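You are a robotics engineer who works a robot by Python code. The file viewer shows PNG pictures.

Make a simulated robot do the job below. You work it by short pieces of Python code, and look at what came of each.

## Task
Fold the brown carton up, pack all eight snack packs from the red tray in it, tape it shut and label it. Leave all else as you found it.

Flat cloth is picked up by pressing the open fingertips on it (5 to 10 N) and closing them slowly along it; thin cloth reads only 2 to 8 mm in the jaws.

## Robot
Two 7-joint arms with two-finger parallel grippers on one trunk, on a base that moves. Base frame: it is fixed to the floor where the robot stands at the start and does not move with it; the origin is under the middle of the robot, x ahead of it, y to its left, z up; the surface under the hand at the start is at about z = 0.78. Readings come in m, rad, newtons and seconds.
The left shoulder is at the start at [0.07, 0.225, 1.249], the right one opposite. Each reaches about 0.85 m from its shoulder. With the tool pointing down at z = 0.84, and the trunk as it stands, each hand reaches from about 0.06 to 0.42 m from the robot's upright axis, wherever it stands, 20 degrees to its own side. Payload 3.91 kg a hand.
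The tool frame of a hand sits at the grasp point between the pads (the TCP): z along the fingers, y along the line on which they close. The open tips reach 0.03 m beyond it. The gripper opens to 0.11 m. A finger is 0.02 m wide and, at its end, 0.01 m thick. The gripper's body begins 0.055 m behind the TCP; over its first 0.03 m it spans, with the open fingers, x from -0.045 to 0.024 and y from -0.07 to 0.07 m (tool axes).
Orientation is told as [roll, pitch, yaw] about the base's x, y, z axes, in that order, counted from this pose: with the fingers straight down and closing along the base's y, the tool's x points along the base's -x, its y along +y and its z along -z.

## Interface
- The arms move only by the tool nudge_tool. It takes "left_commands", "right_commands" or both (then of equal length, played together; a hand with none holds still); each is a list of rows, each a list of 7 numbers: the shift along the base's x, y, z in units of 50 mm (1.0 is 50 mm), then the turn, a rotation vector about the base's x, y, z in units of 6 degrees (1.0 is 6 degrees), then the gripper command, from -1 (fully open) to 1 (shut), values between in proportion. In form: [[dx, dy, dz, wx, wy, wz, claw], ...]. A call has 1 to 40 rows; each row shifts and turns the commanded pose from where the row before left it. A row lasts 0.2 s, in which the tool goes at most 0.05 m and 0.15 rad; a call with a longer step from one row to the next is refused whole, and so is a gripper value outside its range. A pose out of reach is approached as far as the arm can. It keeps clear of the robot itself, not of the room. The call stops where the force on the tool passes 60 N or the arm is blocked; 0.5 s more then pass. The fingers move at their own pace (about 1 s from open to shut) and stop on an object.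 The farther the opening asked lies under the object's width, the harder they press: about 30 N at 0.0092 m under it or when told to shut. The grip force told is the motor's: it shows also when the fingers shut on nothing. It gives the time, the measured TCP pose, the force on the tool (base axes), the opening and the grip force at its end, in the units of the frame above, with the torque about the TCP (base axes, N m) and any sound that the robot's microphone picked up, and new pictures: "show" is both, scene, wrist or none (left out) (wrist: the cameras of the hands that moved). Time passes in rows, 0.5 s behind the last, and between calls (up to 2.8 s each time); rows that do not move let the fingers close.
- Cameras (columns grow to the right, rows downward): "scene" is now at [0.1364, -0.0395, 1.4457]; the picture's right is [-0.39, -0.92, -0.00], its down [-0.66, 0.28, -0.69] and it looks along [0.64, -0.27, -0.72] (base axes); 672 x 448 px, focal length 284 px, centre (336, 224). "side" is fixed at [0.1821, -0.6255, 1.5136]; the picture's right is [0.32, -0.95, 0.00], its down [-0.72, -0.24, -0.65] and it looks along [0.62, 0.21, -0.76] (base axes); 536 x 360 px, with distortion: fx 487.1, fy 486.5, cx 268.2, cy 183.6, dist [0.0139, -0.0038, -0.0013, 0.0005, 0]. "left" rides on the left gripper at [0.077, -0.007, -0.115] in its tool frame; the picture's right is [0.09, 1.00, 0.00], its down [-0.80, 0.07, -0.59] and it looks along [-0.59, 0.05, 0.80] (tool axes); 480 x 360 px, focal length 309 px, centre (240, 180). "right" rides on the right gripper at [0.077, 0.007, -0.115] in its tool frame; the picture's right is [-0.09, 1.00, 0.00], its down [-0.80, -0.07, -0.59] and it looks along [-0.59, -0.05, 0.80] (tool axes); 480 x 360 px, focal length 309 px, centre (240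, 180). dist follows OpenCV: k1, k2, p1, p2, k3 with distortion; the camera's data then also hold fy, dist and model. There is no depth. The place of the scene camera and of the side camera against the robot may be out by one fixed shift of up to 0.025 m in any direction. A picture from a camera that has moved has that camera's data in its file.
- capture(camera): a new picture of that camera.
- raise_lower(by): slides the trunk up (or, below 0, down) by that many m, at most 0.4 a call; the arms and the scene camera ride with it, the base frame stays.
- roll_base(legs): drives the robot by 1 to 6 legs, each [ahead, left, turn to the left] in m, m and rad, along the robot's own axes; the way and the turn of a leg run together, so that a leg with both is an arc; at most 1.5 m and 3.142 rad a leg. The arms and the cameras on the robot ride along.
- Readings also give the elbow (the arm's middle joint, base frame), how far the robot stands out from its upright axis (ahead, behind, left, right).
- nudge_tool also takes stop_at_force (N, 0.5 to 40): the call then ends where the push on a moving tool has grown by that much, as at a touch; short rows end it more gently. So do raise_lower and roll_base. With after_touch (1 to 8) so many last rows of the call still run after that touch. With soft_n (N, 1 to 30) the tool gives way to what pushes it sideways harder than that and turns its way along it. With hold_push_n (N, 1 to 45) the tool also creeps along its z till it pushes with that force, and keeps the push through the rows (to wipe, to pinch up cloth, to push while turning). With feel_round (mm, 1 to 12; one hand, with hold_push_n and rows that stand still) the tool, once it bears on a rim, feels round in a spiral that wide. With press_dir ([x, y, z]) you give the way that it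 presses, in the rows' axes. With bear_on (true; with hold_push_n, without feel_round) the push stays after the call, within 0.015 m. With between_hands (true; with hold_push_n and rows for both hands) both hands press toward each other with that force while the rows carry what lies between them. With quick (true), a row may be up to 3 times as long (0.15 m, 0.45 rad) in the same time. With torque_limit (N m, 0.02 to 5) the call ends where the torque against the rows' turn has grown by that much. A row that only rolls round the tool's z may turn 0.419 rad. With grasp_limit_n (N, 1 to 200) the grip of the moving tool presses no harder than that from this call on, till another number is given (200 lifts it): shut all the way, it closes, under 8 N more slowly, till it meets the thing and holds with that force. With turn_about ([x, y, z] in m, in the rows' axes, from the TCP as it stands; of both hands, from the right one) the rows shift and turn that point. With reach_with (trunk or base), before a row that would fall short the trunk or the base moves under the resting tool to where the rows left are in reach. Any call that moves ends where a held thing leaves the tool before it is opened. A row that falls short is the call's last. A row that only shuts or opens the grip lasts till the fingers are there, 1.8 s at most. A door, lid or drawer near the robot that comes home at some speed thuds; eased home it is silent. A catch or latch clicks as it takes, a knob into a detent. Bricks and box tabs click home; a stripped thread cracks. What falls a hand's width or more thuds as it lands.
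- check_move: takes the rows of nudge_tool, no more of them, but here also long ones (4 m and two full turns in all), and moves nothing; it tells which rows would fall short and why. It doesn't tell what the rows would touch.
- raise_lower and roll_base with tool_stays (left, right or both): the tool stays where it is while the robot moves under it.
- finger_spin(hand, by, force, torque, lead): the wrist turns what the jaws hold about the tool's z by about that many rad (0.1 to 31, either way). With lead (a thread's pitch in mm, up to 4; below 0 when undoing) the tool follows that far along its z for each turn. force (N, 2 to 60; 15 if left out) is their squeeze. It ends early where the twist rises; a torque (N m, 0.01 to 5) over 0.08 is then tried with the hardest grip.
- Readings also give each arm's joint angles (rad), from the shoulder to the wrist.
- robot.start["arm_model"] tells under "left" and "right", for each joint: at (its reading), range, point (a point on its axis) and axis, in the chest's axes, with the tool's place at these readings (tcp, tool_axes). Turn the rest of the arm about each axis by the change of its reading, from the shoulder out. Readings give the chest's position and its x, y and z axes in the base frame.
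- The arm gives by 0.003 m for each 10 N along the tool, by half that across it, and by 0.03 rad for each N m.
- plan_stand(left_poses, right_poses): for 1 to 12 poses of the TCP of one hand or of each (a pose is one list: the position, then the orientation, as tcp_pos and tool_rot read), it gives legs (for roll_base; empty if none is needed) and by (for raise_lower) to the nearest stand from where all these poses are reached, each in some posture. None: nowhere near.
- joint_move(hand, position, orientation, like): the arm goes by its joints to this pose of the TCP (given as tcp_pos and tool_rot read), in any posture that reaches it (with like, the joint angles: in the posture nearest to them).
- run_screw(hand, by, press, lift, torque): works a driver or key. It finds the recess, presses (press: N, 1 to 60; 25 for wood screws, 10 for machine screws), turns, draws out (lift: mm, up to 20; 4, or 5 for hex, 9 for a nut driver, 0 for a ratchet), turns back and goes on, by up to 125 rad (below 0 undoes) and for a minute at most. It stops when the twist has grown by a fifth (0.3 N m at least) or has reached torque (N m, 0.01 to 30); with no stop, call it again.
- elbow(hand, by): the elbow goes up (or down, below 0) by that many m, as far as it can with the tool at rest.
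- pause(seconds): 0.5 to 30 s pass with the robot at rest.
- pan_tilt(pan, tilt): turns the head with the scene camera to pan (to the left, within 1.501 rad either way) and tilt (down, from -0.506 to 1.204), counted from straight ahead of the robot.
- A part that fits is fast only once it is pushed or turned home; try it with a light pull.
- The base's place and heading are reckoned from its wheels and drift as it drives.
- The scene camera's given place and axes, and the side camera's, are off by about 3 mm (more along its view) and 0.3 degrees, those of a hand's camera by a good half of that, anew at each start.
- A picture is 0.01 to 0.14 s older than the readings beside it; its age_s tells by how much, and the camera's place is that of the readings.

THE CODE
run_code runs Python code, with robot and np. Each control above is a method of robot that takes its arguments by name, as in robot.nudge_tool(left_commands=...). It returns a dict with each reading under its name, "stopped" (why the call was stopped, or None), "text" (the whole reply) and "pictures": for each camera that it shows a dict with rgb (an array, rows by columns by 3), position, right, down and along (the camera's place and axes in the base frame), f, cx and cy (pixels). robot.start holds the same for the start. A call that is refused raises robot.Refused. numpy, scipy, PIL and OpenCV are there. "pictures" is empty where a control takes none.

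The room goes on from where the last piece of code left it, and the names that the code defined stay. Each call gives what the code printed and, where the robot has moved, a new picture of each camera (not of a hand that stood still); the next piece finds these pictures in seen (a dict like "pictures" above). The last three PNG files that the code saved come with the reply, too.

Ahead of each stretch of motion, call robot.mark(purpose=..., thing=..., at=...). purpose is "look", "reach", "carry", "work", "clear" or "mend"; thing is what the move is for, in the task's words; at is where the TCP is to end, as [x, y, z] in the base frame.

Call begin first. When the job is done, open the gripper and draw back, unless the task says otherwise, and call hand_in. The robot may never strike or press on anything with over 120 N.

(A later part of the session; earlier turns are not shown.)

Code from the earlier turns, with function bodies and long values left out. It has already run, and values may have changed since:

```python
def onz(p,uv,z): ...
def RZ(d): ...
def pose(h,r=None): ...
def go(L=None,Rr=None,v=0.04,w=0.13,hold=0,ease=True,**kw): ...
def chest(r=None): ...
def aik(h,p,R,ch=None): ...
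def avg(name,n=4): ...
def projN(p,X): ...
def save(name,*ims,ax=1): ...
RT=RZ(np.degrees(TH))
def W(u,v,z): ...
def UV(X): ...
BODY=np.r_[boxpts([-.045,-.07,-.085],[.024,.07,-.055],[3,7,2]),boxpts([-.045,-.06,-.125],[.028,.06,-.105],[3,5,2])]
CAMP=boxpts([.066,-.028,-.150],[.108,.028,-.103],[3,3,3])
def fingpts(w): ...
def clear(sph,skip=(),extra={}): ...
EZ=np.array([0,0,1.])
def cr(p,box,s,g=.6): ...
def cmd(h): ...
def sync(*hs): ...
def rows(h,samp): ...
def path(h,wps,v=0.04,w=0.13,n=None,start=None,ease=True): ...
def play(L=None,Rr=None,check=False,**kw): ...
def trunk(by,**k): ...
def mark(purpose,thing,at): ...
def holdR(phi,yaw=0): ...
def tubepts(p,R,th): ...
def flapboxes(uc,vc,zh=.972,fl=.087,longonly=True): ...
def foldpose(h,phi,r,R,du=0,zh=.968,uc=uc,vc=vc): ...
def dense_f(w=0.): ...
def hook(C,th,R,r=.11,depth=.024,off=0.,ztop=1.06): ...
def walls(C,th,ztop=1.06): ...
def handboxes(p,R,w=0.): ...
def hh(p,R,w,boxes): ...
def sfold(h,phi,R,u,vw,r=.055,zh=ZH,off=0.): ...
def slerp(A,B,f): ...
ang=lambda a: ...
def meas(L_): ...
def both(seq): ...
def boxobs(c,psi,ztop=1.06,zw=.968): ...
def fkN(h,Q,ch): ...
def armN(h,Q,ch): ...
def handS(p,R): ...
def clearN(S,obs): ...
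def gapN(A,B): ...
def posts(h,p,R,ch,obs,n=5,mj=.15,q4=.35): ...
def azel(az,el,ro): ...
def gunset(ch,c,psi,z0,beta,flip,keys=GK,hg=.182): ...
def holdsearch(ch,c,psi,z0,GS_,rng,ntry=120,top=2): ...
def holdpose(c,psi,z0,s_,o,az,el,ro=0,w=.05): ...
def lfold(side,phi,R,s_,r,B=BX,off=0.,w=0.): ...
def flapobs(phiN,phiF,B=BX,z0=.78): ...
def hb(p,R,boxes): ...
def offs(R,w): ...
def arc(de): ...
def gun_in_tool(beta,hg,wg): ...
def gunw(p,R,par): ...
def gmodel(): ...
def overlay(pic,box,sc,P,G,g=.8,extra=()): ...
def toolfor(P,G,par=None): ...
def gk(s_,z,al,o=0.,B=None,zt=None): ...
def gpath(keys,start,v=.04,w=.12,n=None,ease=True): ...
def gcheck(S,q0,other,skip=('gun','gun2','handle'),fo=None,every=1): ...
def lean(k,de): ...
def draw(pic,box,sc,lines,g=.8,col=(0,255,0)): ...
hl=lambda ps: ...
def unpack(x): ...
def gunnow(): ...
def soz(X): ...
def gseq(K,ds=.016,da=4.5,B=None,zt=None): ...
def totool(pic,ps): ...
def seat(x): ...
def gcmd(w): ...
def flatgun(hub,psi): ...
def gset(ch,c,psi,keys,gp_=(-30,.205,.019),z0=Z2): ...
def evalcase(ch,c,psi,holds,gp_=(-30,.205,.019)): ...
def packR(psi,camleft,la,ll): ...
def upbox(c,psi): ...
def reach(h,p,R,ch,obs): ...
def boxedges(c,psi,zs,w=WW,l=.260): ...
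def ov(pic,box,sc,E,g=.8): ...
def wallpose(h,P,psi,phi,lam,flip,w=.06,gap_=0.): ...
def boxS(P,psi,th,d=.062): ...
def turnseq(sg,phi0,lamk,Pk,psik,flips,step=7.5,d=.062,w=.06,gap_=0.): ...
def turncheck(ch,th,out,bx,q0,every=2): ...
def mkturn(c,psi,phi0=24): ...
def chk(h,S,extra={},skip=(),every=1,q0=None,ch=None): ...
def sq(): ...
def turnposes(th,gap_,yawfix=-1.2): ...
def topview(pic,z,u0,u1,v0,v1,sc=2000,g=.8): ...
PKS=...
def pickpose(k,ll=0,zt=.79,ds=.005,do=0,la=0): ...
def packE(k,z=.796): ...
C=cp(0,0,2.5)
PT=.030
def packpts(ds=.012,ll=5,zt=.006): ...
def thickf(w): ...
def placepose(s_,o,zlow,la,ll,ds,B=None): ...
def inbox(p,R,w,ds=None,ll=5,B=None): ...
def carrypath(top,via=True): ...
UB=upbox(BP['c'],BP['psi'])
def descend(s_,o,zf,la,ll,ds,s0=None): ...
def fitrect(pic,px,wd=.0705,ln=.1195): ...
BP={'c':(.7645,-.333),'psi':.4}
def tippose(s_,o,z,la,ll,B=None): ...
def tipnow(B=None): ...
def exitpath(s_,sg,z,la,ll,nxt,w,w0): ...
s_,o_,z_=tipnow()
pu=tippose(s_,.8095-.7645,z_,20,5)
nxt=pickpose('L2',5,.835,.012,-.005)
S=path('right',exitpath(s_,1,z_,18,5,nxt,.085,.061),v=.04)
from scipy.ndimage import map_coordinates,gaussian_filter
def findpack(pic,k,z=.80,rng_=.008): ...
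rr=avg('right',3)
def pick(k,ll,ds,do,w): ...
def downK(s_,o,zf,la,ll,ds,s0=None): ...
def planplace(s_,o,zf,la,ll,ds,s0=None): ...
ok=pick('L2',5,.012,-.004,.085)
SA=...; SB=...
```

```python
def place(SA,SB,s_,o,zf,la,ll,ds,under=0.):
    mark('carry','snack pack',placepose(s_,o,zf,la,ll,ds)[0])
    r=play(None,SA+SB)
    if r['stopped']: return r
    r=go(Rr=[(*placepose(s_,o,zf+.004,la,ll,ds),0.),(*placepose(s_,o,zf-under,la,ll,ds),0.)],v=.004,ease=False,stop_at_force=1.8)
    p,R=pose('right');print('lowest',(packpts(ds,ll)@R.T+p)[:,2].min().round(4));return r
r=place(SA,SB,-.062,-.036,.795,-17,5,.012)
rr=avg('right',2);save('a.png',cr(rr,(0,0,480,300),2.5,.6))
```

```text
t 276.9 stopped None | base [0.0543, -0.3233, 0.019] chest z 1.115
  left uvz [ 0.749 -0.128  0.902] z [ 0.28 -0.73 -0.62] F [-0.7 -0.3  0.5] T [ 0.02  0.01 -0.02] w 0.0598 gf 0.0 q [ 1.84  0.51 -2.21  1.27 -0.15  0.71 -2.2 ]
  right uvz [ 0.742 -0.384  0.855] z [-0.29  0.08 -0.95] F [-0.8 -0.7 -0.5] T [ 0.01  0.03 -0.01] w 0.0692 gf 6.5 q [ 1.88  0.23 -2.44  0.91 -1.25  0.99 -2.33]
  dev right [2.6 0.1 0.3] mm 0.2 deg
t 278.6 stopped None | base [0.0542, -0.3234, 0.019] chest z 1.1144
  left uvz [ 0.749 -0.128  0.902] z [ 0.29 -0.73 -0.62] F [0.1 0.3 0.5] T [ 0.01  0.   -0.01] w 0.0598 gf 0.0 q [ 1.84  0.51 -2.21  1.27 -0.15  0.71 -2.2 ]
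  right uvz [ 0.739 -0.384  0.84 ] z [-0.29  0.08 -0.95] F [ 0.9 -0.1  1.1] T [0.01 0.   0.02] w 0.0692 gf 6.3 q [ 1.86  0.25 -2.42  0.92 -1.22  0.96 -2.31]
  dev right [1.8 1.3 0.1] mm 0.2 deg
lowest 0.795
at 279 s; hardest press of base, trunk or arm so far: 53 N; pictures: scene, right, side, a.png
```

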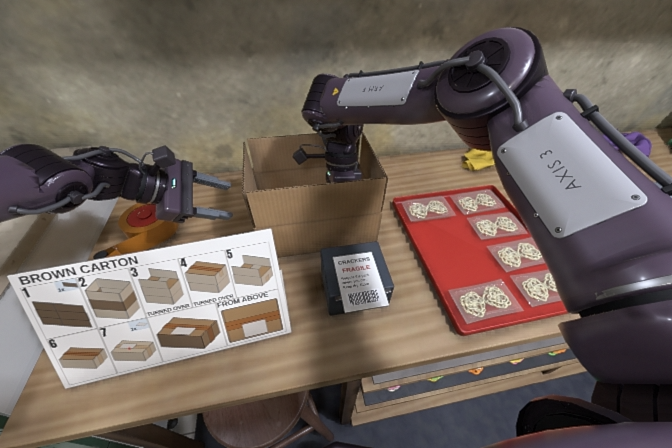

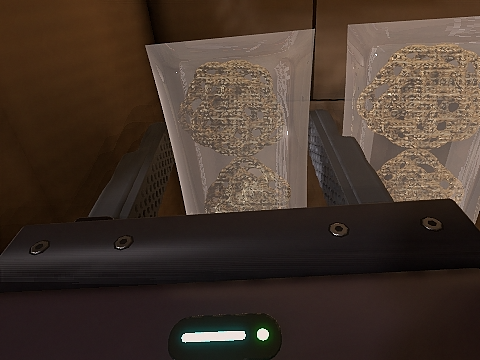

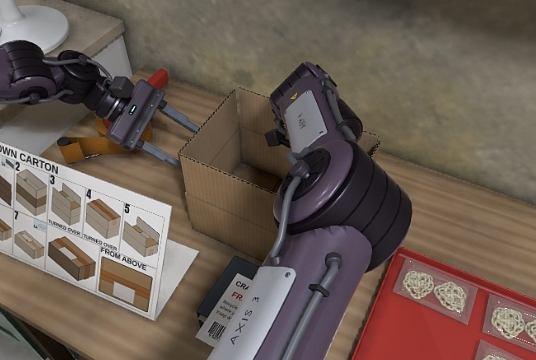

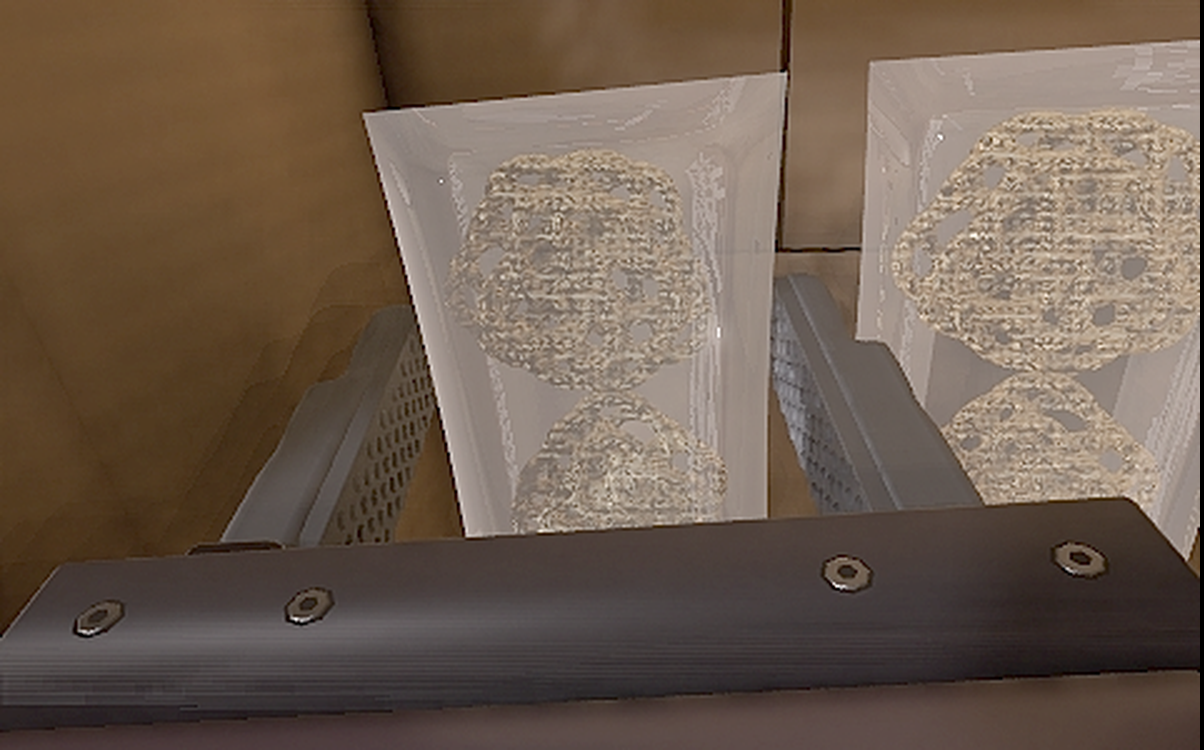

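```python
p,R=cmd('right');p1=p+W(-.003,-.002,-.005);g=gcmd(.076)
r=play(None,[(p+(p1-p)*.5,R,1.),(p1,R,1.),(p1,R,1.),(p1,R,g),(p1+W(0,0,.004),R,g)])
rr=avg('right',2);save('b.png',cr(rr,(0,0,480,300),2,.6))
def exitK(s_,sg,z,la,ll,nxt,w,w0):
    if sg>0: return exitpath(s_,sg,z,la,ll,nxt,w,w0)
    K=exitpath(s_,sg,z,la,ll,nxt,w,w0);pp,Rp=nxt;T=tippose(s_*.8,-.008,.975,la*.25,ll)
    return [(*tippose(s_*.95,-.031,z+.03,la*.92,ll),w0),(*tippose(s_*.85,-.02,z+.075,la*.65,ll),w0),(*T,w0),(T[0]+W(0,-.03,.035),slerp(T[1],Rp,.15),w0)]+[(k[0],slerp(T[1],Rp,f_),k[2]) for k,f_ in zip(K[4:],(.5,.85,1,1))]
def leave(k,sg,la,ll,ll2,ds,do,w,w0):
    s_,o_,z_=tipnow();nxt=pickpose(k,ll2,.835,ds,do)
    S=path('right',exitK(s_,sg,z_,la,ll,nxt,w,w0),v=.04)
    mg=[inbox(x[0],x[1],w0) for x in S if UV(x[0])[1]>-.45];print('margins',np.min([m for m in mg if m is not None],0))
    print('clear',min(clear(np.c_[np.r_[fingpts(w),BODY,CAMP]@x[1].T+x[0],np.zeros(56+len(BODY)+len(CAMP))],('tray','table'),upbox(BP['c'],BP['psi'])) for x in S[5:]))
    c_=robot.check_move(right_commands=rows('right',S))['text'];print(c_)
    if 'every row' not in c_: return None
    mark('reach','snack pack',pickpose(k,ll2,.789,ds,do)[0]);r=play(None,S+[S[-1]])
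    rr=avg('right',3);findpack(rr,k);save('a.png',ov(rr,(0,0,480,300),2.5,[packE(k,.80)]));return r
r=leave('L1',-1,-17,5,5,.012,-.006,.085,.076)
```

```text
t 280.3 stopped None | base [0.0542, -0.3233, 0.019] chest z 1.1145
  left uvz [ 0.749 -0.128  0.902] z [ 0.29 -0.73 -0.62] F [ 0.2 -0.3 -0.3] T [ 0.01 -0.02  0.04] w 0.0598 gf 0.1 q [ 1.84  0.51 -2.21  1.27 -0.15  0.71 -2.2 ]
  right uvz [ 0.736 -0.386  0.838] z [-0.3   0.08 -0.95] F [ 0.2 -0.6 -0.8] T [-0.01  0.01 -0.02] w 0.0763 gf 0.1 q [ 1.86  0.26 -2.42  0.94 -1.22  0.95 -2.31]
  dev right [ 0.9  1.6 -0.2] mm 0.5 deg
margins [0.018 0.005 0.081 0.018]
clear (0.04, 'rightw')
every row is in reach
t 284.7 stopped None | base [0.0542, -0.3233, 0.019] chest z 1.1145
  left uvz [ 0.749 -0.128  0.903] z [ 0.29 -0.73 -0.62] F [-0.2 -0.2  0.5] T [-0.01 -0.01 -0.03] w 0.0598 gf 0.0 q [ 1.84  0.51 -2.21  1.27 -0.15  0.71 -2.2 ]
  right uvz [ 0.748 -0.614  0.867] z [-0.    0.08 -1.  ] F [-0.1 -0.2  0. ] T [ 0.   -0.01  0.02] w 0.0852 gf 0.0 q [ 2.09  0.89 -2.41  1.25 -1.2   0.51 -2.64]
  dev right [0.1 0.3 2.4] mm 0.2 deg
L1 shift -0.0005 0.0015 -1.0 score 11.5
at 285 s; hardest press of base, trunk or arm so far: 53 N; pictures: scene, right, side, b.png, a.png
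```

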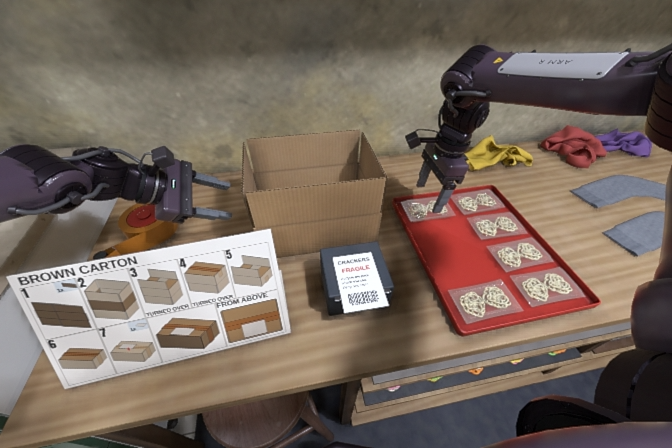

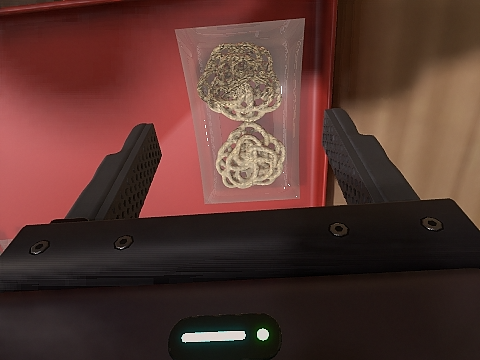

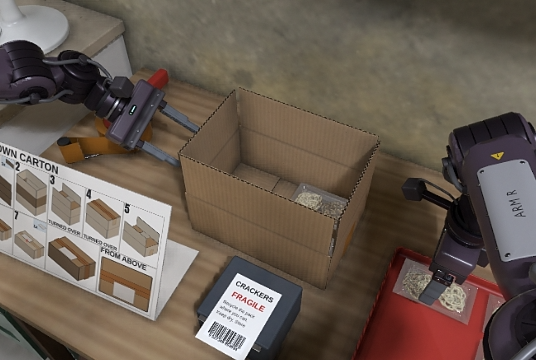

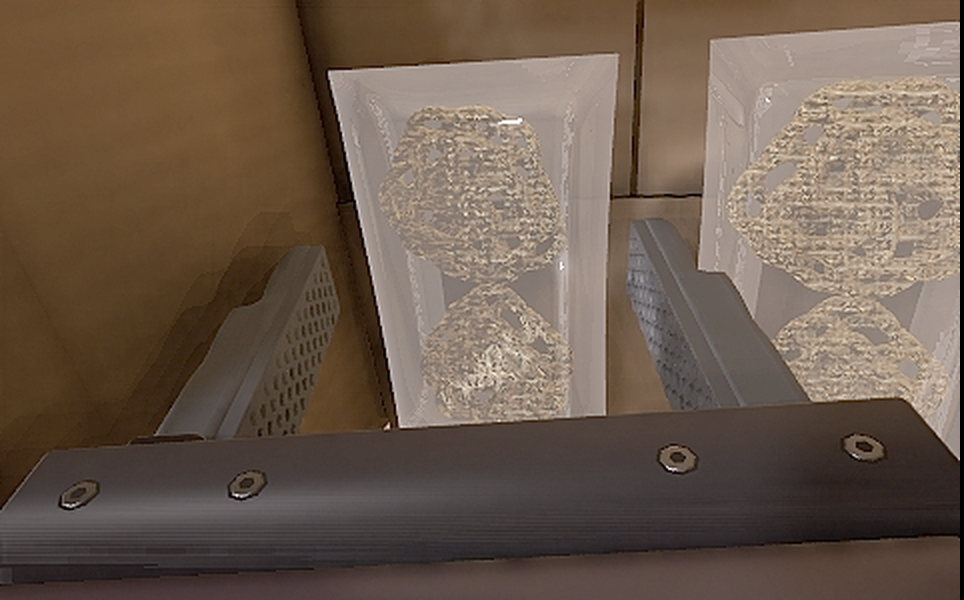

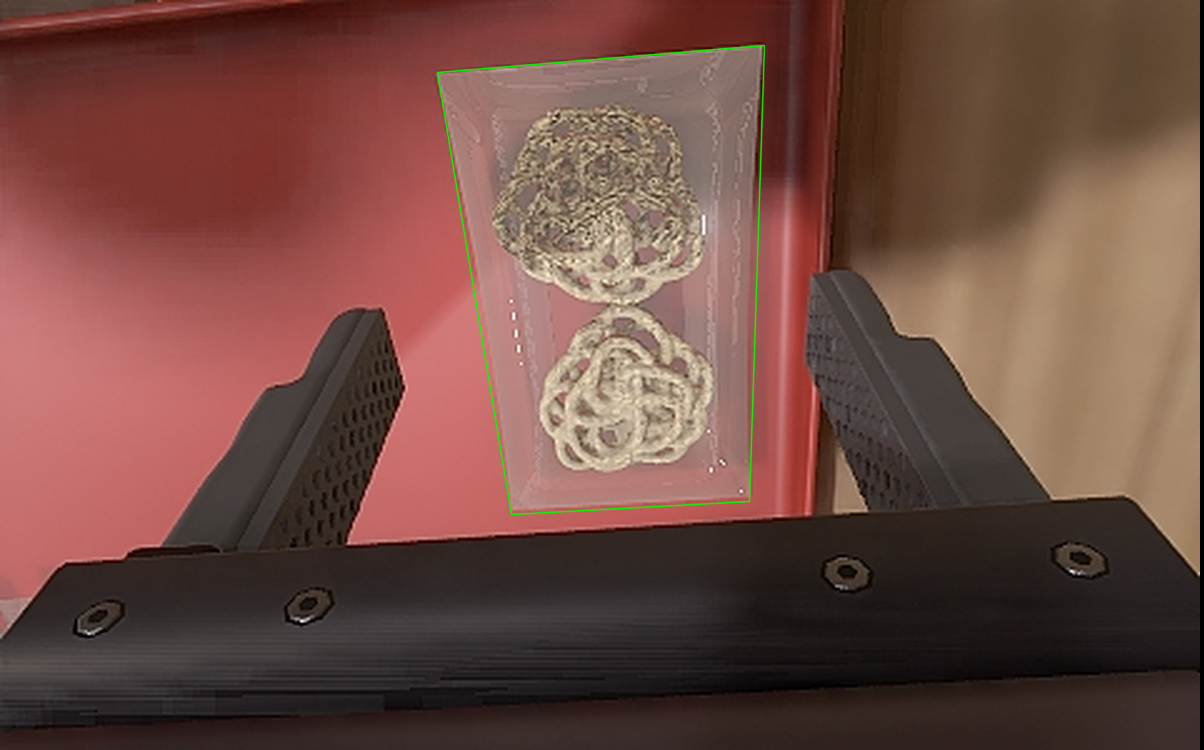

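```python
rr=avg('right',2)
print('rim foot',UV(onz(rr,C(783,230),.785)),'rim top inner',UV(onz(rr,C(822,230),.80)),PKS['L1'])
b=avg('side',4);E=boxedges((.7625,-.333),.4,(.78,.883,.972),.181,.26)
save('b.png',ov(b,(165,70,400,300),4,E))
```

```text
rim foot [ 0.798 -0.606  0.785] rim top inner [ 0.804 -0.603  0.8  ] (np.float64(0.7535000000000001), np.float64(-0.6221), np.float64(0.3999999999999999))
at 285 s; hardest press of base, trunk or arm so far: 53 N; pictures: b.png
```

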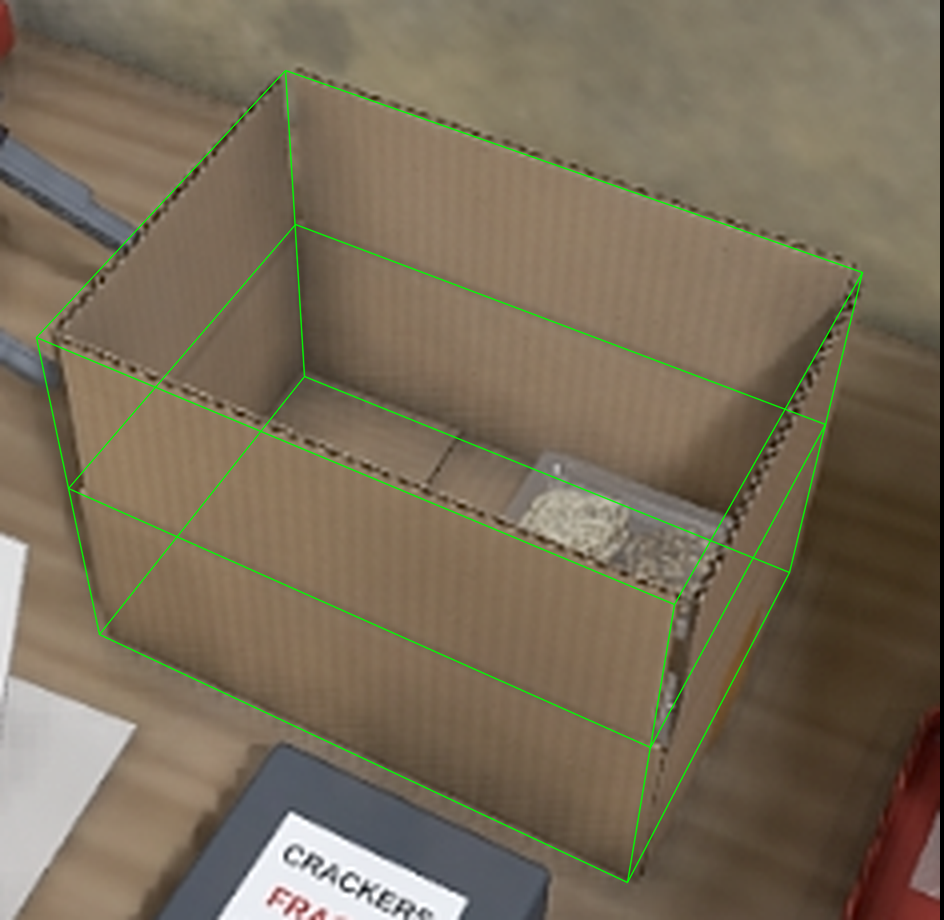

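```python
BP={'c':(.7645,-.3345),'psi':.4};GZ={'z':.005}
def packpts(ds=.012,ll=5):
    R=packR(0,True,0,ll);M=RT;c=W(0,0,PT/2-GZ['z'])-ds*M[:,1]+.03*R[:,2]
    return np.array([c+sx*.035*M[:,0]+sy*.06*M[:,1]+sz*PT/2*EZ for sx in(1,-1) for sy in(1,-1) for sz in(1,-1)])@R
def pick(k,ll,ds,do,w,zt=.789):
    pc,Rc=cmd('right');off=pc-pose('right')[0];off-=EZ*off[2]
    t,R=pickpose(k,ll,zt,ds,do)
    r=go(Rr=[(t+off*.6+W(0,0,.033),R,w),(t+off*.6,R,w)],v=.005,ease=False,stop_at_force=3)
    if r['stopped']: print('TOUCHED');return False
    pc,Rc=cmd('right');r=play(None,[(pc,Rc,1.0)],grasp_limit_n=8)
    p,R=pose('right');T=p+.03*R[:,2];GZ['z']=T[2]-.784;print('ds now',round(UV(T)[1]-PKS[k][1],4),'grip z',round(GZ['z'],4))
    return .064<r['right_grip_width']<.073
ok=pick('L1',5,.012,-.0065,.085,.793);print(ok)
if ok: SA,SB=planplace(-.062,.039,.816,17,5,.012)
```

```text
t 287.0 stopped None | base [0.0542, -0.3233, 0.019] chest z 1.1149
  left uvz [ 0.749 -0.128  0.902] z [ 0.29 -0.73 -0.62] F [-0.1  0.4 -1.3] T [-0.01  0.04  0.01] w 0.0598 gf 0.1 q [ 1.84  0.51 -2.22  1.27 -0.15  0.71 -2.2 ]
  right uvz [ 0.748 -0.612  0.823] z [-0.    0.08 -1.  ] F [-0.9  0.4  0. ] T [0.   0.03 0.01] w 0.0852 gf 0.0 q [ 1.95  0.91 -2.32  1.23 -1.16  0.44 -2.62]
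  dev right [ 1.3  1.  -0.1] mm 0.1 deg
t 288.5 stopped None | base [0.0542, -0.3233, 0.019] chest z 1.1149
  left uvz [ 0.749 -0.128  0.903] z [ 0.29 -0.73 -0.62] F [ 0.  0. -0.] T [-0.01  0.02  0.02] w 0.0598 gf 0.1 q [ 1.84  0.51 -2.22  1.27 -0.15  0.71 -2.2 ]
  right uvz [ 0.748 -0.612  0.823] z [-0.    0.09 -1.  ] F [-0.1 -0.2 -0. ] T [0.01 0.   0.03] w 0.0695 gf 6.5 q [ 1.95  0.91 -2.31  1.23 -1.16  0.44 -2.62]
  dev right [ 1.3  1.1 -0.4] mm 0.2 deg
ds now 0.0129 grip z 0.0086
True
carry clearance (0.031, 'rightw')
[ 0.773 -0.368  1.028] None
[ 0.777 -0.371  1.001] [0.031 0.06  0.113 0.021]
[ 0.78  -0.373  0.973] [0.019 0.05  0.115 0.019]
[ 0.782 -0.373  0.945] [0.017 0.022 0.115 0.019]
[ 0.784 -0.377  0.917] [0.015 0.017 0.119 0.015]
[ 0.79  -0.383  0.89 ] [0.01  0.02  0.125 0.009]
[ 0.793 -0.385  0.877] [0.006 0.023 0.079 0.007]
every row is in reach
at 289 s; hardest press of base, trunk or arm so far: 53 N; pictures: scene, right, side
```

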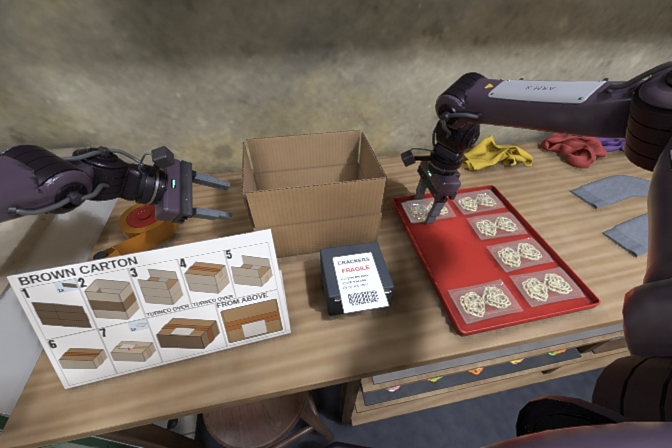

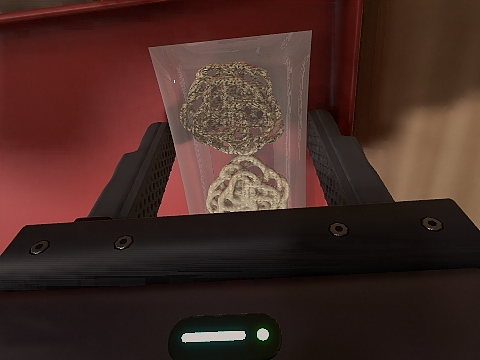

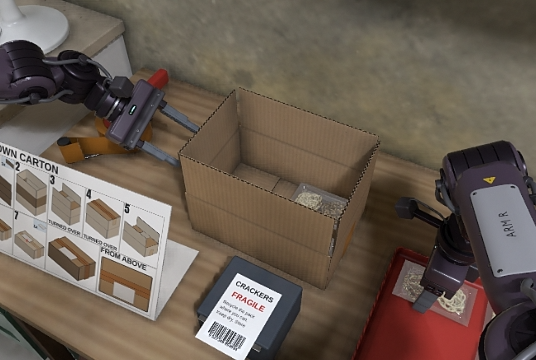

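```python
r=place(SA,SB,-.062,.039,.816,17,5,.012,under=.012)
rr=avg('right',2);save('a.png',cr(rr,(0,0,480,300),2.5,.6))
```

```text
t 292.6 stopped None | base [0.0543, -0.3233, 0.019] chest z 1.1138
  left uvz [ 0.749 -0.128  0.902] z [ 0.29 -0.73 -0.62] F [-1.3 -1.2 -0.3] T [-0.02 -0.   -0.04] w 0.0598 gf 0.0 q [ 1.84  0.51 -2.21  1.27 -0.15  0.71 -2.2 ]
  right uvz [ 0.794 -0.384  0.876] z [ 0.29  0.09 -0.95] F [-0.2 -0.  -0.5] T [ 0.03  0.02 -0.02] w 0.0694 gf 6.0 q [ 1.96  0.58 -2.15  1.39 -1.02  0.17 -2.11]
  dev right [ 0.6  0.7 -1.3] mm 0.2 deg
t 294.6 stopped stopped in row 7 (right hand): the force on the tool changed by as much as was asked; the commanded pose now lies on the row's line, as far along as the tool got | base [0.0542, -0.3233, 0.019] chest z 1.1137
  left uvz [ 0.748 -0.13   0.903] z [ 0.28 -0.73 -0.62] F [ 0.2 -1.  -0.7] T [0.02 0.   0.01] w 0.0598 gf 0.1 q [ 1.84  0.51 -2.21  1.27 -0.15  0.71 -2.2 ]
  right uvz [ 0.795 -0.386  0.856] z [ 0.29  0.09 -0.95] F [ 0.3 -0.7  1.4] T [ 0.02  0.06 -0.01] w 0.0694 gf 6.0 q [ 1.92  0.58 -2.15  1.38 -0.99  0.15 -2.12]
  dev right [0.1 1.1 4.7] mm 0.2 deg
lowest 0.8087
at 295 s; hardest press of base, trunk or arm so far: 53 N; pictures: scene, right, side, a.png
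```

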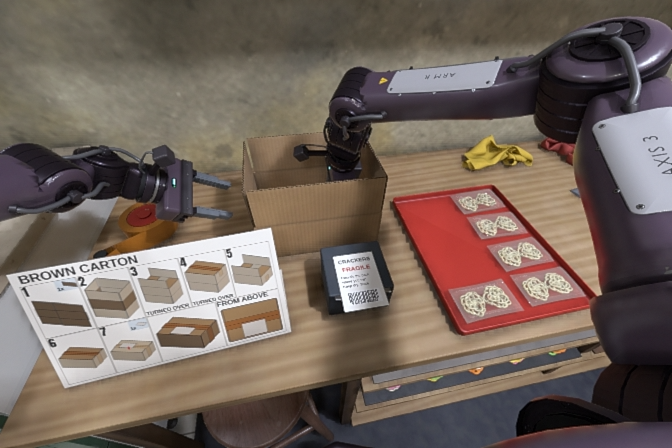

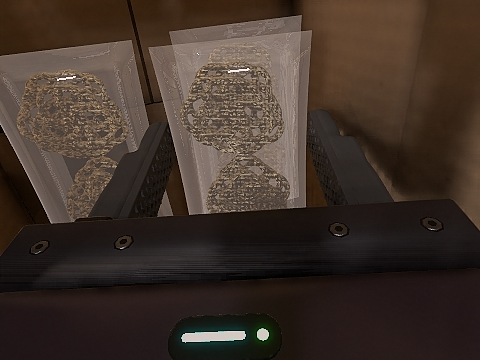

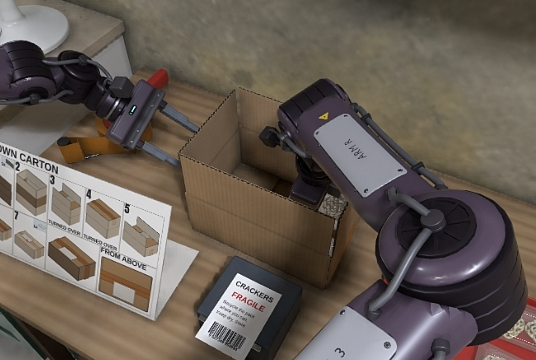

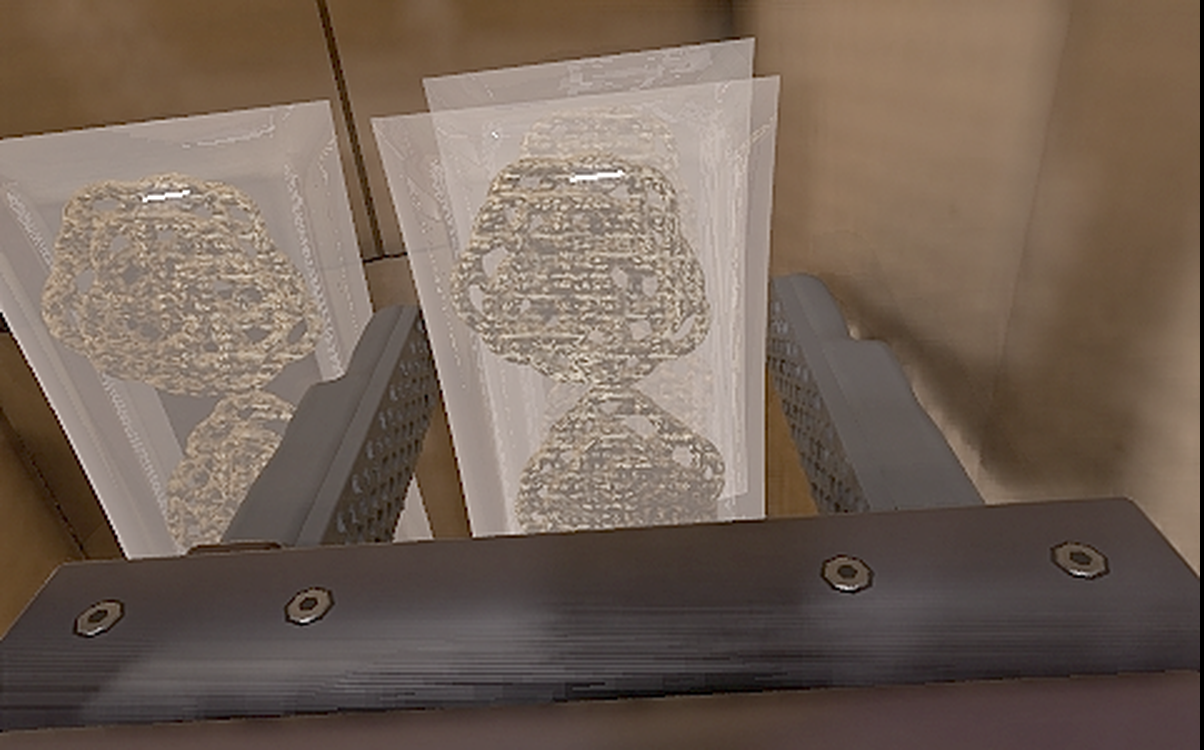

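```python
def release_far(ll,rise=.014,ds_=0.):
    sync('right');p,R=cmd('right');s_,o_,z_=tipnow();g=gcmd(.077)
    pu=tippose(s_+ds_,.0445,z_+rise,20,ll);mark('work','snack pack',pu[0])
    S=[(p,R,g),(p+W(-.001,0,rise/2),R,g),(p+W(-.002,0,rise),R,g)]
    S+=path('right',[(*pu,.063)],n=2,ease=False,start=S[-1]);S+=[S[-1]]
    r=play(None,S);rr=avg('right',2);save('b.png',cr(rr,(0,0,480,300),2,.6));return r
r=release_far(5)
r=leave('R1',1,18,5,5,.012,-.0065,.085,.063)
```

```text
t 296.7 stopped None | base [0.0542, -0.3233, 0.019] chest z 1.112
  left uvz [ 0.747 -0.129  0.903] z [ 0.28 -0.73 -0.62] F [ 0.8 -0.3  0.6] T [0.01 0.02 0.03] w 0.0598 gf 0.1 q [ 1.84  0.51 -2.21  1.27 -0.15  0.71 -2.2 ]
  right uvz [ 0.8   -0.386  0.869] z [ 0.34  0.09 -0.93] F [-1.   0.2 -0.7] T [ 0.03 -0.04 -0.02] w 0.0649 gf 0.0 q [ 1.95  0.6  -2.15  1.42 -0.98  0.09 -2.1 ]
  dev right [ 0.7  0.1 -0.3] mm 0.3 deg
margins [0.01  0.021 0.154 0.024]
clear (0.035, 'rightw')
right hand would fall short: row 14, 15 (row 14: joint 3, 7 at its end (1 is at the shoulder); short by 0.01 m and 0.017 rad; another posture of the arm reaches the last pose; with reach_with the robot looks for a place from which the rows are in reach)
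at 297 s; hardest press of base, trunk or arm so far: 53 N; pictures: scene, right, side, b.png
```

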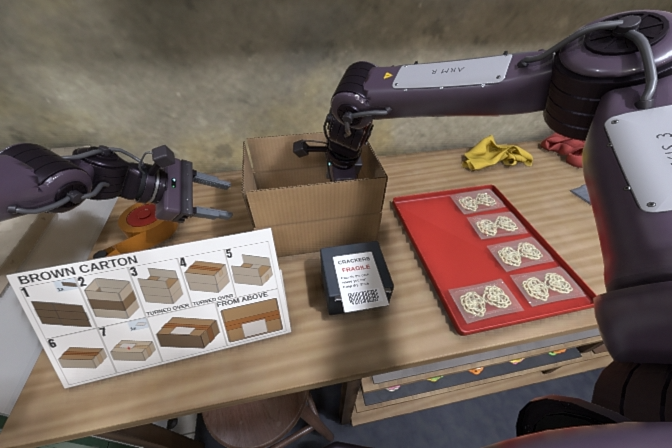

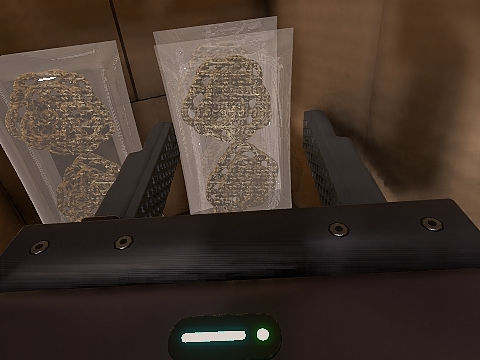

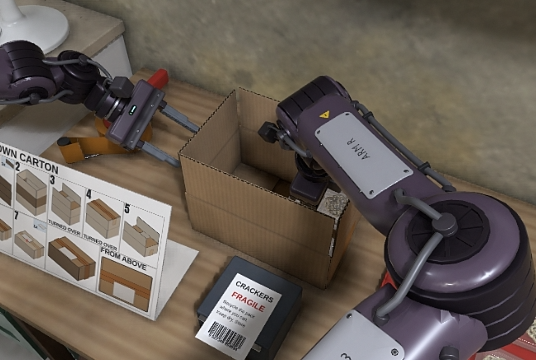

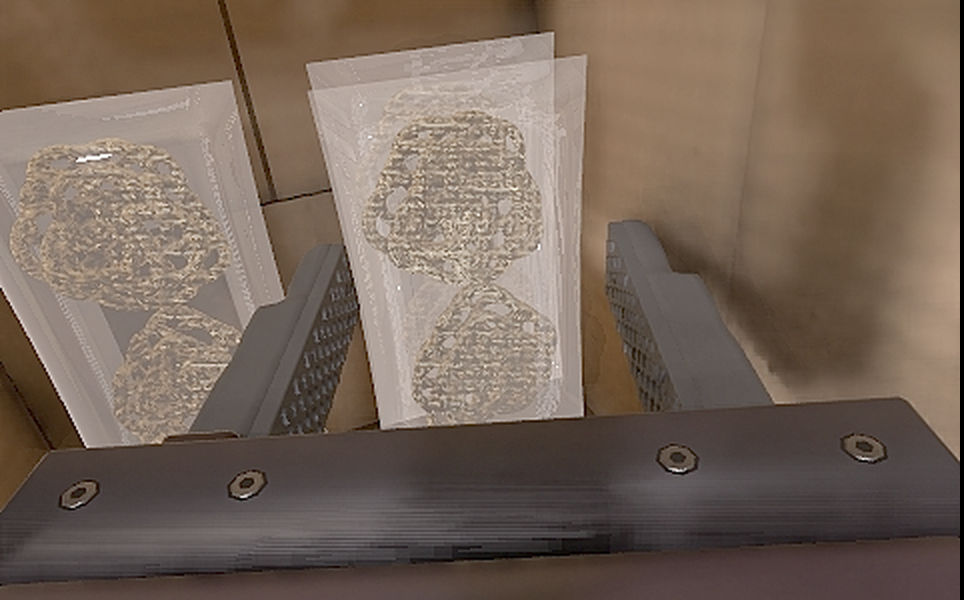

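```python
s_,o_,z_=tipnow()
for ll2 in(5,9,13):
    S=path('right',exitK(s_,1,z_,18,5,pickpose('L4',ll2,.835,.012,.005),.085,.063),v=.04)+[(*pickpose('L4',ll2,.81,.012,.005),0.),(*pickpose('L4',ll2,.79,.012,.005),0.)]
    print(ll2,robot.check_move(right_commands=rows('right',S))['text'])
```

```text
5 right hand would fall short: row 12, 13, 14, 15, 16 (row 12: joint 3, 5 at its end (1 is at the shoulder); short by 0.016 m and 0.017 rad; another posture of the arm reaches the last pose; with reach_with the robot looks for a place from which the rows are in reach)
9 right hand would fall short: row 12, 13, 14, 15, 16 (row 12: joint 3, 5 at its end (1 is at the shoulder); short by 0.015 m and 0.017 rad; another posture of the arm reaches the last pose; with reach_with the robot looks for a place from which the rows are in reach)
13 right hand would fall short: row 12, 13, 14, 15, 16 (row 12: joint 3, 5 at its end (1 is at the shoulder); short by 0.016 m and 0.017 rad; another posture of the arm reaches the last pose; with reach_with the robot looks for a place from which the rows are in reach)
at 297 s; hardest press of base, trunk or arm so far: 53 N; pictures: scene, side
```

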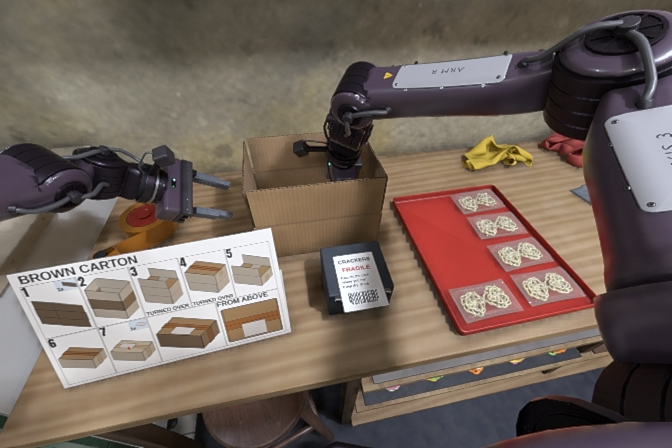

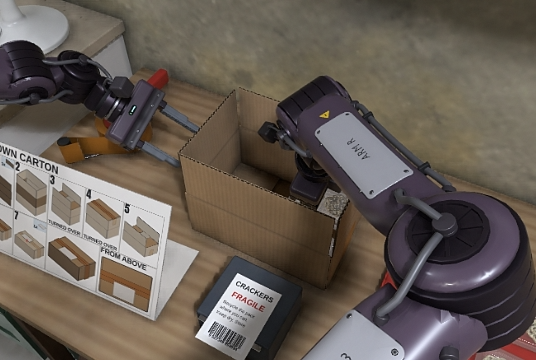

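```python
def branch(p,R,ch):
    Q,m,E=aik('right',p,R,ch)
    if not len(m): return None
    k=(Q[:,2]<0)&(Q[:,0]>.3)
    if not k.any(): return None
    Q,m=Q[k],m[k];i=np.argmax(m);return round(float(m[i]),2),Q[i].round(1).tolist()
c0,C0=chest()
for dz in(0,.08):
  ch=(c0+dz*EZ,C0);print('dz',dz)
  for k in('L4','R4','R3','R2','R1'):
    u,v,ps=PKS[k]
    for cl,la,ll in((k=='L4',0,5),(k=='L4',8,15),(k=='L4',0,25)):
        R=packR(ps,cl,la,ll);print(k,la,ll,[branch(W(u,v,z)-.03*R[:,2],R,ch) for z in(.79,.85)])
```

```text
dz 0
L4 0 5 [(0.25, [0.7, 1.9, -0.9, 2.3, -1.1, 0.1, -2.5]), (0.19, [0.5, 2.1, -0.7, 2.3, -1.1, 0.3, -2.5])]
L4 8 15 [(0.25, [1.0, 2.1, -1.4, 2.3, -1.0, 0.2, -2.7]), (0.2, [1.1, 2.1, -1.2, 2.3, -1.2, 0.3, -2.7])]
L4 0 25 [(0.34, [0.4, 2.1, -1.0, 2.1, -0.7, 0.6, -2.7]), (0.34, [0.6, 2.2, -0.9, 2.2, -0.8, 0.7, -2.7])]
R4 0 5 [(0.48, [0.6, 2.1, -1.1, 1.9, -1.0, 0.3, 0.2]), (0.38, [0.5, 2.2, -0.9, 2.0, -1.0, 0.5, 0.3])]
R4 8 15 [(0.48, [0.9, 2.1, -1.4, 1.9, -0.9, 0.4, 0.1]), (0.39, [0.9, 2.2, -1.2, 1.9, -1.1, 0.5, 0.1])]
R4 0 25 [(0.55, [0.5, 2.0, -1.1, 1.7, -0.9, 0.8, 0.1]), (0.45, [0.5, 2.1, -1.0, 1.7, -1.0, 0.9, 0.1])]
R3 0 5 [(0.21, [0.3, 1.8, -0.6, 1.6, -1.3, 0.3, 0.1]), (0.08, [0.4, 1.8, -0.5, 1.6, -1.4, 0.3, 0.1])]
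R3 8 15 [(0.6, [0.4, 1.9, -0.9, 1.6, -0.9, 0.5, 0.1]), (0.5, [0.3, 2.1, -0.8, 1.7, -0.9, 0.7, 0.2])]
R3 0 25 [None, None]
R2 0 5 [(0.14, [2.1, 1.3, -2.4, 1.2, -1.3, 0.3, 0.1]), (0.03, [2.4, 1.3, -2.5, 1.2, -1.4, 0.4, 0.1])]
R2 8 15 [(0.21, [2.2, 1.5, -2.4, 1.2, -1.2, 0.4, -0.0]), (0.01, [2.3, 1.5, -2.3, 1.2, -1.5, 0.3, -0.1])]
R2 0 25 [(0.15, [1.9, 1.2, -2.4, 0.9, -1.3, 0.9, -0.2]), None]
R1 0 5 [(0.2, [1.8, 0.9, -2.3, 0.6, -1.3, 0.7, -0.1]), (0.1, [1.9, 0.9, -2.5, 0.6, -1.4, 0.7, -0.1])]
R1 8 15 [(0.3, [1.8, 1.0, -2.3, 0.7, -1.1, 0.7, -0.1]), (0.19, [2.0, 1.0, -2.4, 0.7, -1.3, 0.8, -0.1])]
R1 0 25 [None, (0.01, [1.4, 0.9, -2.5, 0.0, 1.0, 1.8, 1.8])]
dz 0.08
L4 0 5 [(0.37, [0.8, 1.8, -1.3, 2.1, -1.0, -0.1, -2.6]), (0.27, [0.7, 1.9, -1.0, 2.2, -1.1, 0.1, -2.6])]
L4 8 15 [(0.27, [0.4, 1.9, -1.2, 2.2, -0.5, 0.1, -2.7]), (0.26, [0.8, 2.0, -1.3, 2.3, -0.8, 0.2, -2.7])]
L4 0 25 [(0.23, [0.5, 1.9, -1.2, 2.0, -0.7, 0.4, -2.8]), (0.34, [0.3, 2.1, -1.0, 2.1, -0.6, 0.5, -2.7])]
R4 0 5 [(0.64, [0.3, 1.9, -1.1, 1.8, -0.8, 0.2, 0.3]), (0.52, [0.5, 2.0, -1.0, 1.9, -0.9, 0.3, 0.3])]
R4 8 15 [(0.62, [0.9, 1.9, -1.6, 1.8, -0.7, 0.4, 0.1]), (0.52, [1.0, 2.0, -1.5, 1.8, -0.9, 0.4, 0.0])]
R4 0 25 [(0.69, [0.5, 1.8, -1.2, 1.5, -0.8, 0.7, 0.1]), (0.58, [0.5, 2.0, -1.2, 1.6, -0.9, 0.7, 0.1])]
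R3 0 5 [(0.31, [0.4, 1.6, -0.8, 1.5, -1.2, 0.2, 0.1]), (0.19, [0.5, 1.7, -0.8, 1.6, -1.3, 0.2, 0.1])]
R3 8 15 [(0.65, [0.4, 1.7, -1.0, 1.5, -0.8, 0.4, 0.1]), (0.64, [0.3, 1.9, -0.9, 1.6, -0.8, 0.5, 0.1])]
R3 0 25 [(0.25, [1.4, 1.5, -1.8, 1.2, -1.2, 0.6, -0.2]), None]
R2 0 5 [(0.32, [1.8, 1.3, -2.2, 1.2, -1.1, 0.3, 0.1]), (0.17, [2.1, 1.3, -2.4, 1.2, -1.2, 0.3, 0.1])]
R2 8 15 [(0.44, [1.5, 1.4, -1.9, 1.2, -1.0, 0.4, 0.0]), (0.28, [2.0, 1.5, -2.2, 1.2, -1.2, 0.4, -0.0])]
R2 0 25 [(0.33, [1.5, 1.1, -2.1, 0.8, -1.1, 0.9, -0.1]), (0.2, [1.8, 1.2, -2.4, 0.9, -1.2, 0.9, -0.1])]
R1 0 5 [(0.32, [1.5, 0.8, -2.2, 0.4, -1.2, 0.7, -0.1]), (0.24, [1.7, 0.9, -2.3, 0.6, -1.2, 0.7, -0.0])]
R1 8 15 [(0.46, [1.5, 1.0, -2.1, 0.6, -1.0, 0.7, -0.1]), (0.33, [1.7, 1.0, -2.2, 0.7, -1.1, 0.7, -0.1])]
R1 0 25 [(0.04, [1.2, 0.8, -2.5, 0.1, 0.2, 1.5, 1.0]), (0.02, [1.2, 0.9, -2.5, 0.1, 0.7, 1.6, 1.5])]
at 297 s; hardest press of base, trunk or arm so far: 53 N; pictures: none, as the robot has not moved
```

```python
def trypath(K,v=.04):
    S=path('right',K,v=v);t=robot.check_move(right_commands=rows('right',S))['text'];return len(S),t[:150]
u,v,ps=PKS['L4']
K0=exitpath(s_,1,z_,18,5,pickpose('L4',5,.835),.085,.063)[:3]
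for lah,llh,la2,ll2 in((30,15,6,8),(40,20,8,10),(35,35,8,12),(50,10,8,5)):
    Rh=packR(ps,True,lah,llh);Rm=packR(ps,True,(lah+la2)/2,(llh+ll2)/2)
    K=K0+[(K0[-1][0]+W(0,-.03,.035),slerp(K0[-1][1],Rh,.2),.063),(W(.70,-.52,1.04),slerp(K0[-1][1],Rh,.7),.08),(W(.60,-.60,.96),Rh,.085),(W(.50,-.63,.885),Rm,.085),(*pickpose('L4',ll2,.835,.012,.005,la2),.085),(*pickpose('L4',ll2,.795,.012,.005,la2),.085)]
    print(lah,llh,la2,ll2,trypath(K))
```

```text
30 15 6 8 (19, 'every row is in reach')
40 20 8 10 (20, 'every row is in reach')
35 35 8 12 (20, 'every row is in reach')
50 10 8 5 (20, 'every row is in reach')
at 297 s; hardest press of base, trunk or arm so far: 53 N; pictures: scene, side
```

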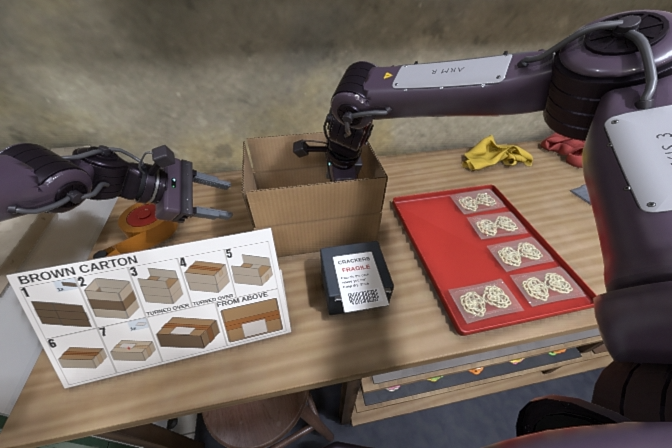

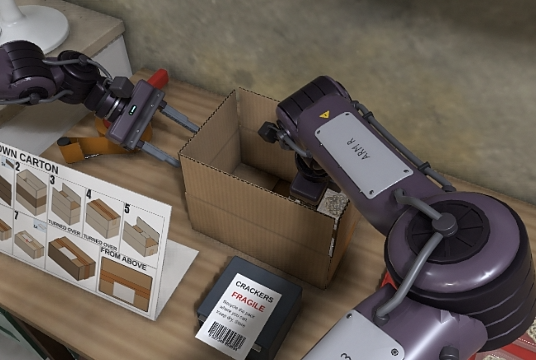

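```python
def viaK(Rfrom,k,cl,lah=28,llh=12):
    u,v,ps=PKS[k];Rh=packR(ps,cl,lah,llh)
    return Rh,[W(.72+(u-.72)*.1,-.52,1.04),W(.72+(u-.72)*.55,-.52+(v+.52)*.7,.965),W(u+.008,v,.89)]
for lah,llh in((22,10),(28,12),(32,15)):
    Rh,V=viaK(None,'L4',True,lah,llh);Rp=pickpose('L4',5)[1];Rm=slerp(Rh,Rp,.55)
    K=K0+[(K0[-1][0]+W(0,-.03,.035),slerp(K0[-1][1],Rh,.2),.063),(V[0],slerp(K0[-1][1],Rh,.7),.08),(V[1],Rh,.085),(V[2],Rm,.085),(*pickpose('L4',5,.835,.012,.005),.085),(*pickpose('L4',5,.792,.012,.005),.085)]
    D=downK(-.062,-.036,.822,-17,5,.012)
    K2=[(*pickpose('L4',5,.82,.012,.005),0.),(V[2],Rm,0.),(V[1]+W(0,0,.015),Rh,0.),(V[0]+W(0,0,.02),slerp(D[0][1],Rh,.6),0.),(D[0][0]+W(0,-.04,.015),slerp(D[0][1],Rh,.15),0.)]+D
    print(lah,llh,trypath(K),trypath(K+K2,.05))
```

```text
22 10 (19, 'right hand would fall short: row 12, 13, 14, 15, 16 (row 12: joint 1, 3, 5 at its end (1 is at the shoulder); short by 0.004 m and 0.0 rad; another po') (32, 'right hand would fall short: row 10, 11, 12, 13, 19, 27, 28 (row 10: joint 1, 3, 5 at its end (1 is at the shoulder); short by 0.026 m and 0.0 rad; an')
28 12 (19, 'every row is in reach') (33, 'right hand would fall short: row 28, 29 (row 28: joint 2, 5 at its end (1 is at the shoulder); short by 0.024 m and 0.052 rad; another posture of the ')
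32 15 (20, 'every row is in reach') (33, 'right hand would fall short: row 28, 29, 30 (row 28: joint 2, 5 at its end (1 is at the shoulder); short by 0.013 m and 0.035 rad; another posture of ')
at 297 s; hardest press of base, trunk or arm so far: 53 N; pictures: scene, side
```

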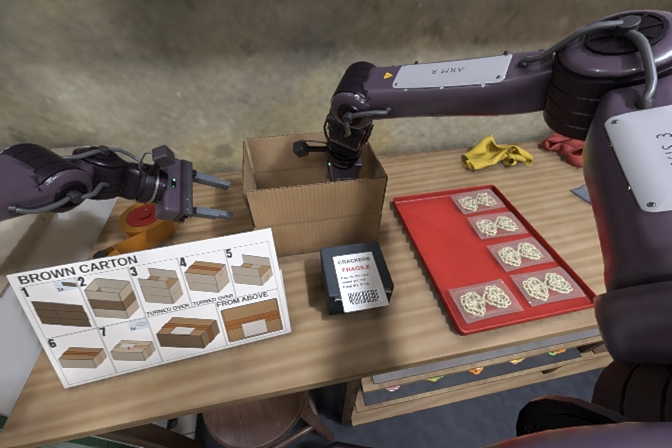

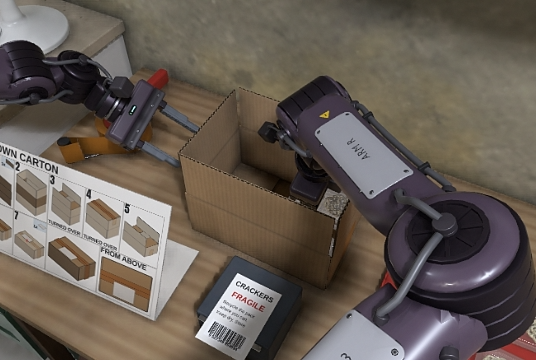

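```python
mark('clear','snack pack',cmd('right')[0]+W(0,0,.04))
r=trunk(.04)
s_,o_,z_=tipnow()
T0=tippose(s_*.8,.02,.975,17,5)
K0=[(*tippose(s_*.9,.028,z_+.03,18,5),.063),(*T0,.063)]
for lah,llh in((22,10),(28,12),(32,15)):
    Rh,V=viaK(None,'L4',True,lah,llh);Rp=pickpose('L4',5)[1];Rm=slerp(Rh,Rp,.55)
    K=K0+[(K0[-1][0]+W(0,-.03,.035),slerp(K0[-1][1],Rh,.2),.063),(V[0],slerp(K0[-1][1],Rh,.7),.08),(V[1],Rh,.085),(V[2],Rm,.085),(*pickpose('L4',5,.835,.012,.005),.085),(*pickpose('L4',5,.792,.012,.005),.085)]
    D=downK(-.062,-.036,.822,-17,5,.012)
    K2=[(*pickpose('L4',5,.82,.012,.005),0.),(V[2],Rm,0.),(V[1]+W(0,0,.015),Rh,0.),(V[0]+W(0,0,.02),slerp(D[0][1],Rh,.6),0.),(D[0][0]+W(0,-.04,.015),slerp(D[0][1],Rh,.15),0.)]+D
    print(lah,llh,trypath(K),trypath(K+K2,.042))
```

```text
t 298.5 stopped None | base [0.0542, -0.3233, 0.019] chest z 1.152
  left uvz [ 0.747 -0.128  0.944] z [ 0.29 -0.73 -0.62] F [0.1 0.1 0.3] T [0.01 0.02 0.  ] w 0.0598 gf 0.2 q [ 1.84  0.51 -2.21  1.28 -0.16  0.71 -2.2 ]
  right uvz [ 0.799 -0.386  0.909] z [ 0.34  0.09 -0.93] F [-0.  -0.5 -0.6] T [-0.    0.01  0.02] w 0.0682 gf 0.1 q [ 1.94  0.6  -2.14  1.42 -0.98  0.09 -2.1 ]
22 10 (18, 'every row is in reach') (36, 'every row is in reach')
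28 12 (18, 'every row is in reach') (37, 'every row is in reach')
32 15 (19, 'every row is in reach') (37, 'every row is in reach')
at 298 s; hardest press of base, trunk or arm so far: 53 N; pictures: scene, right, left, side
```

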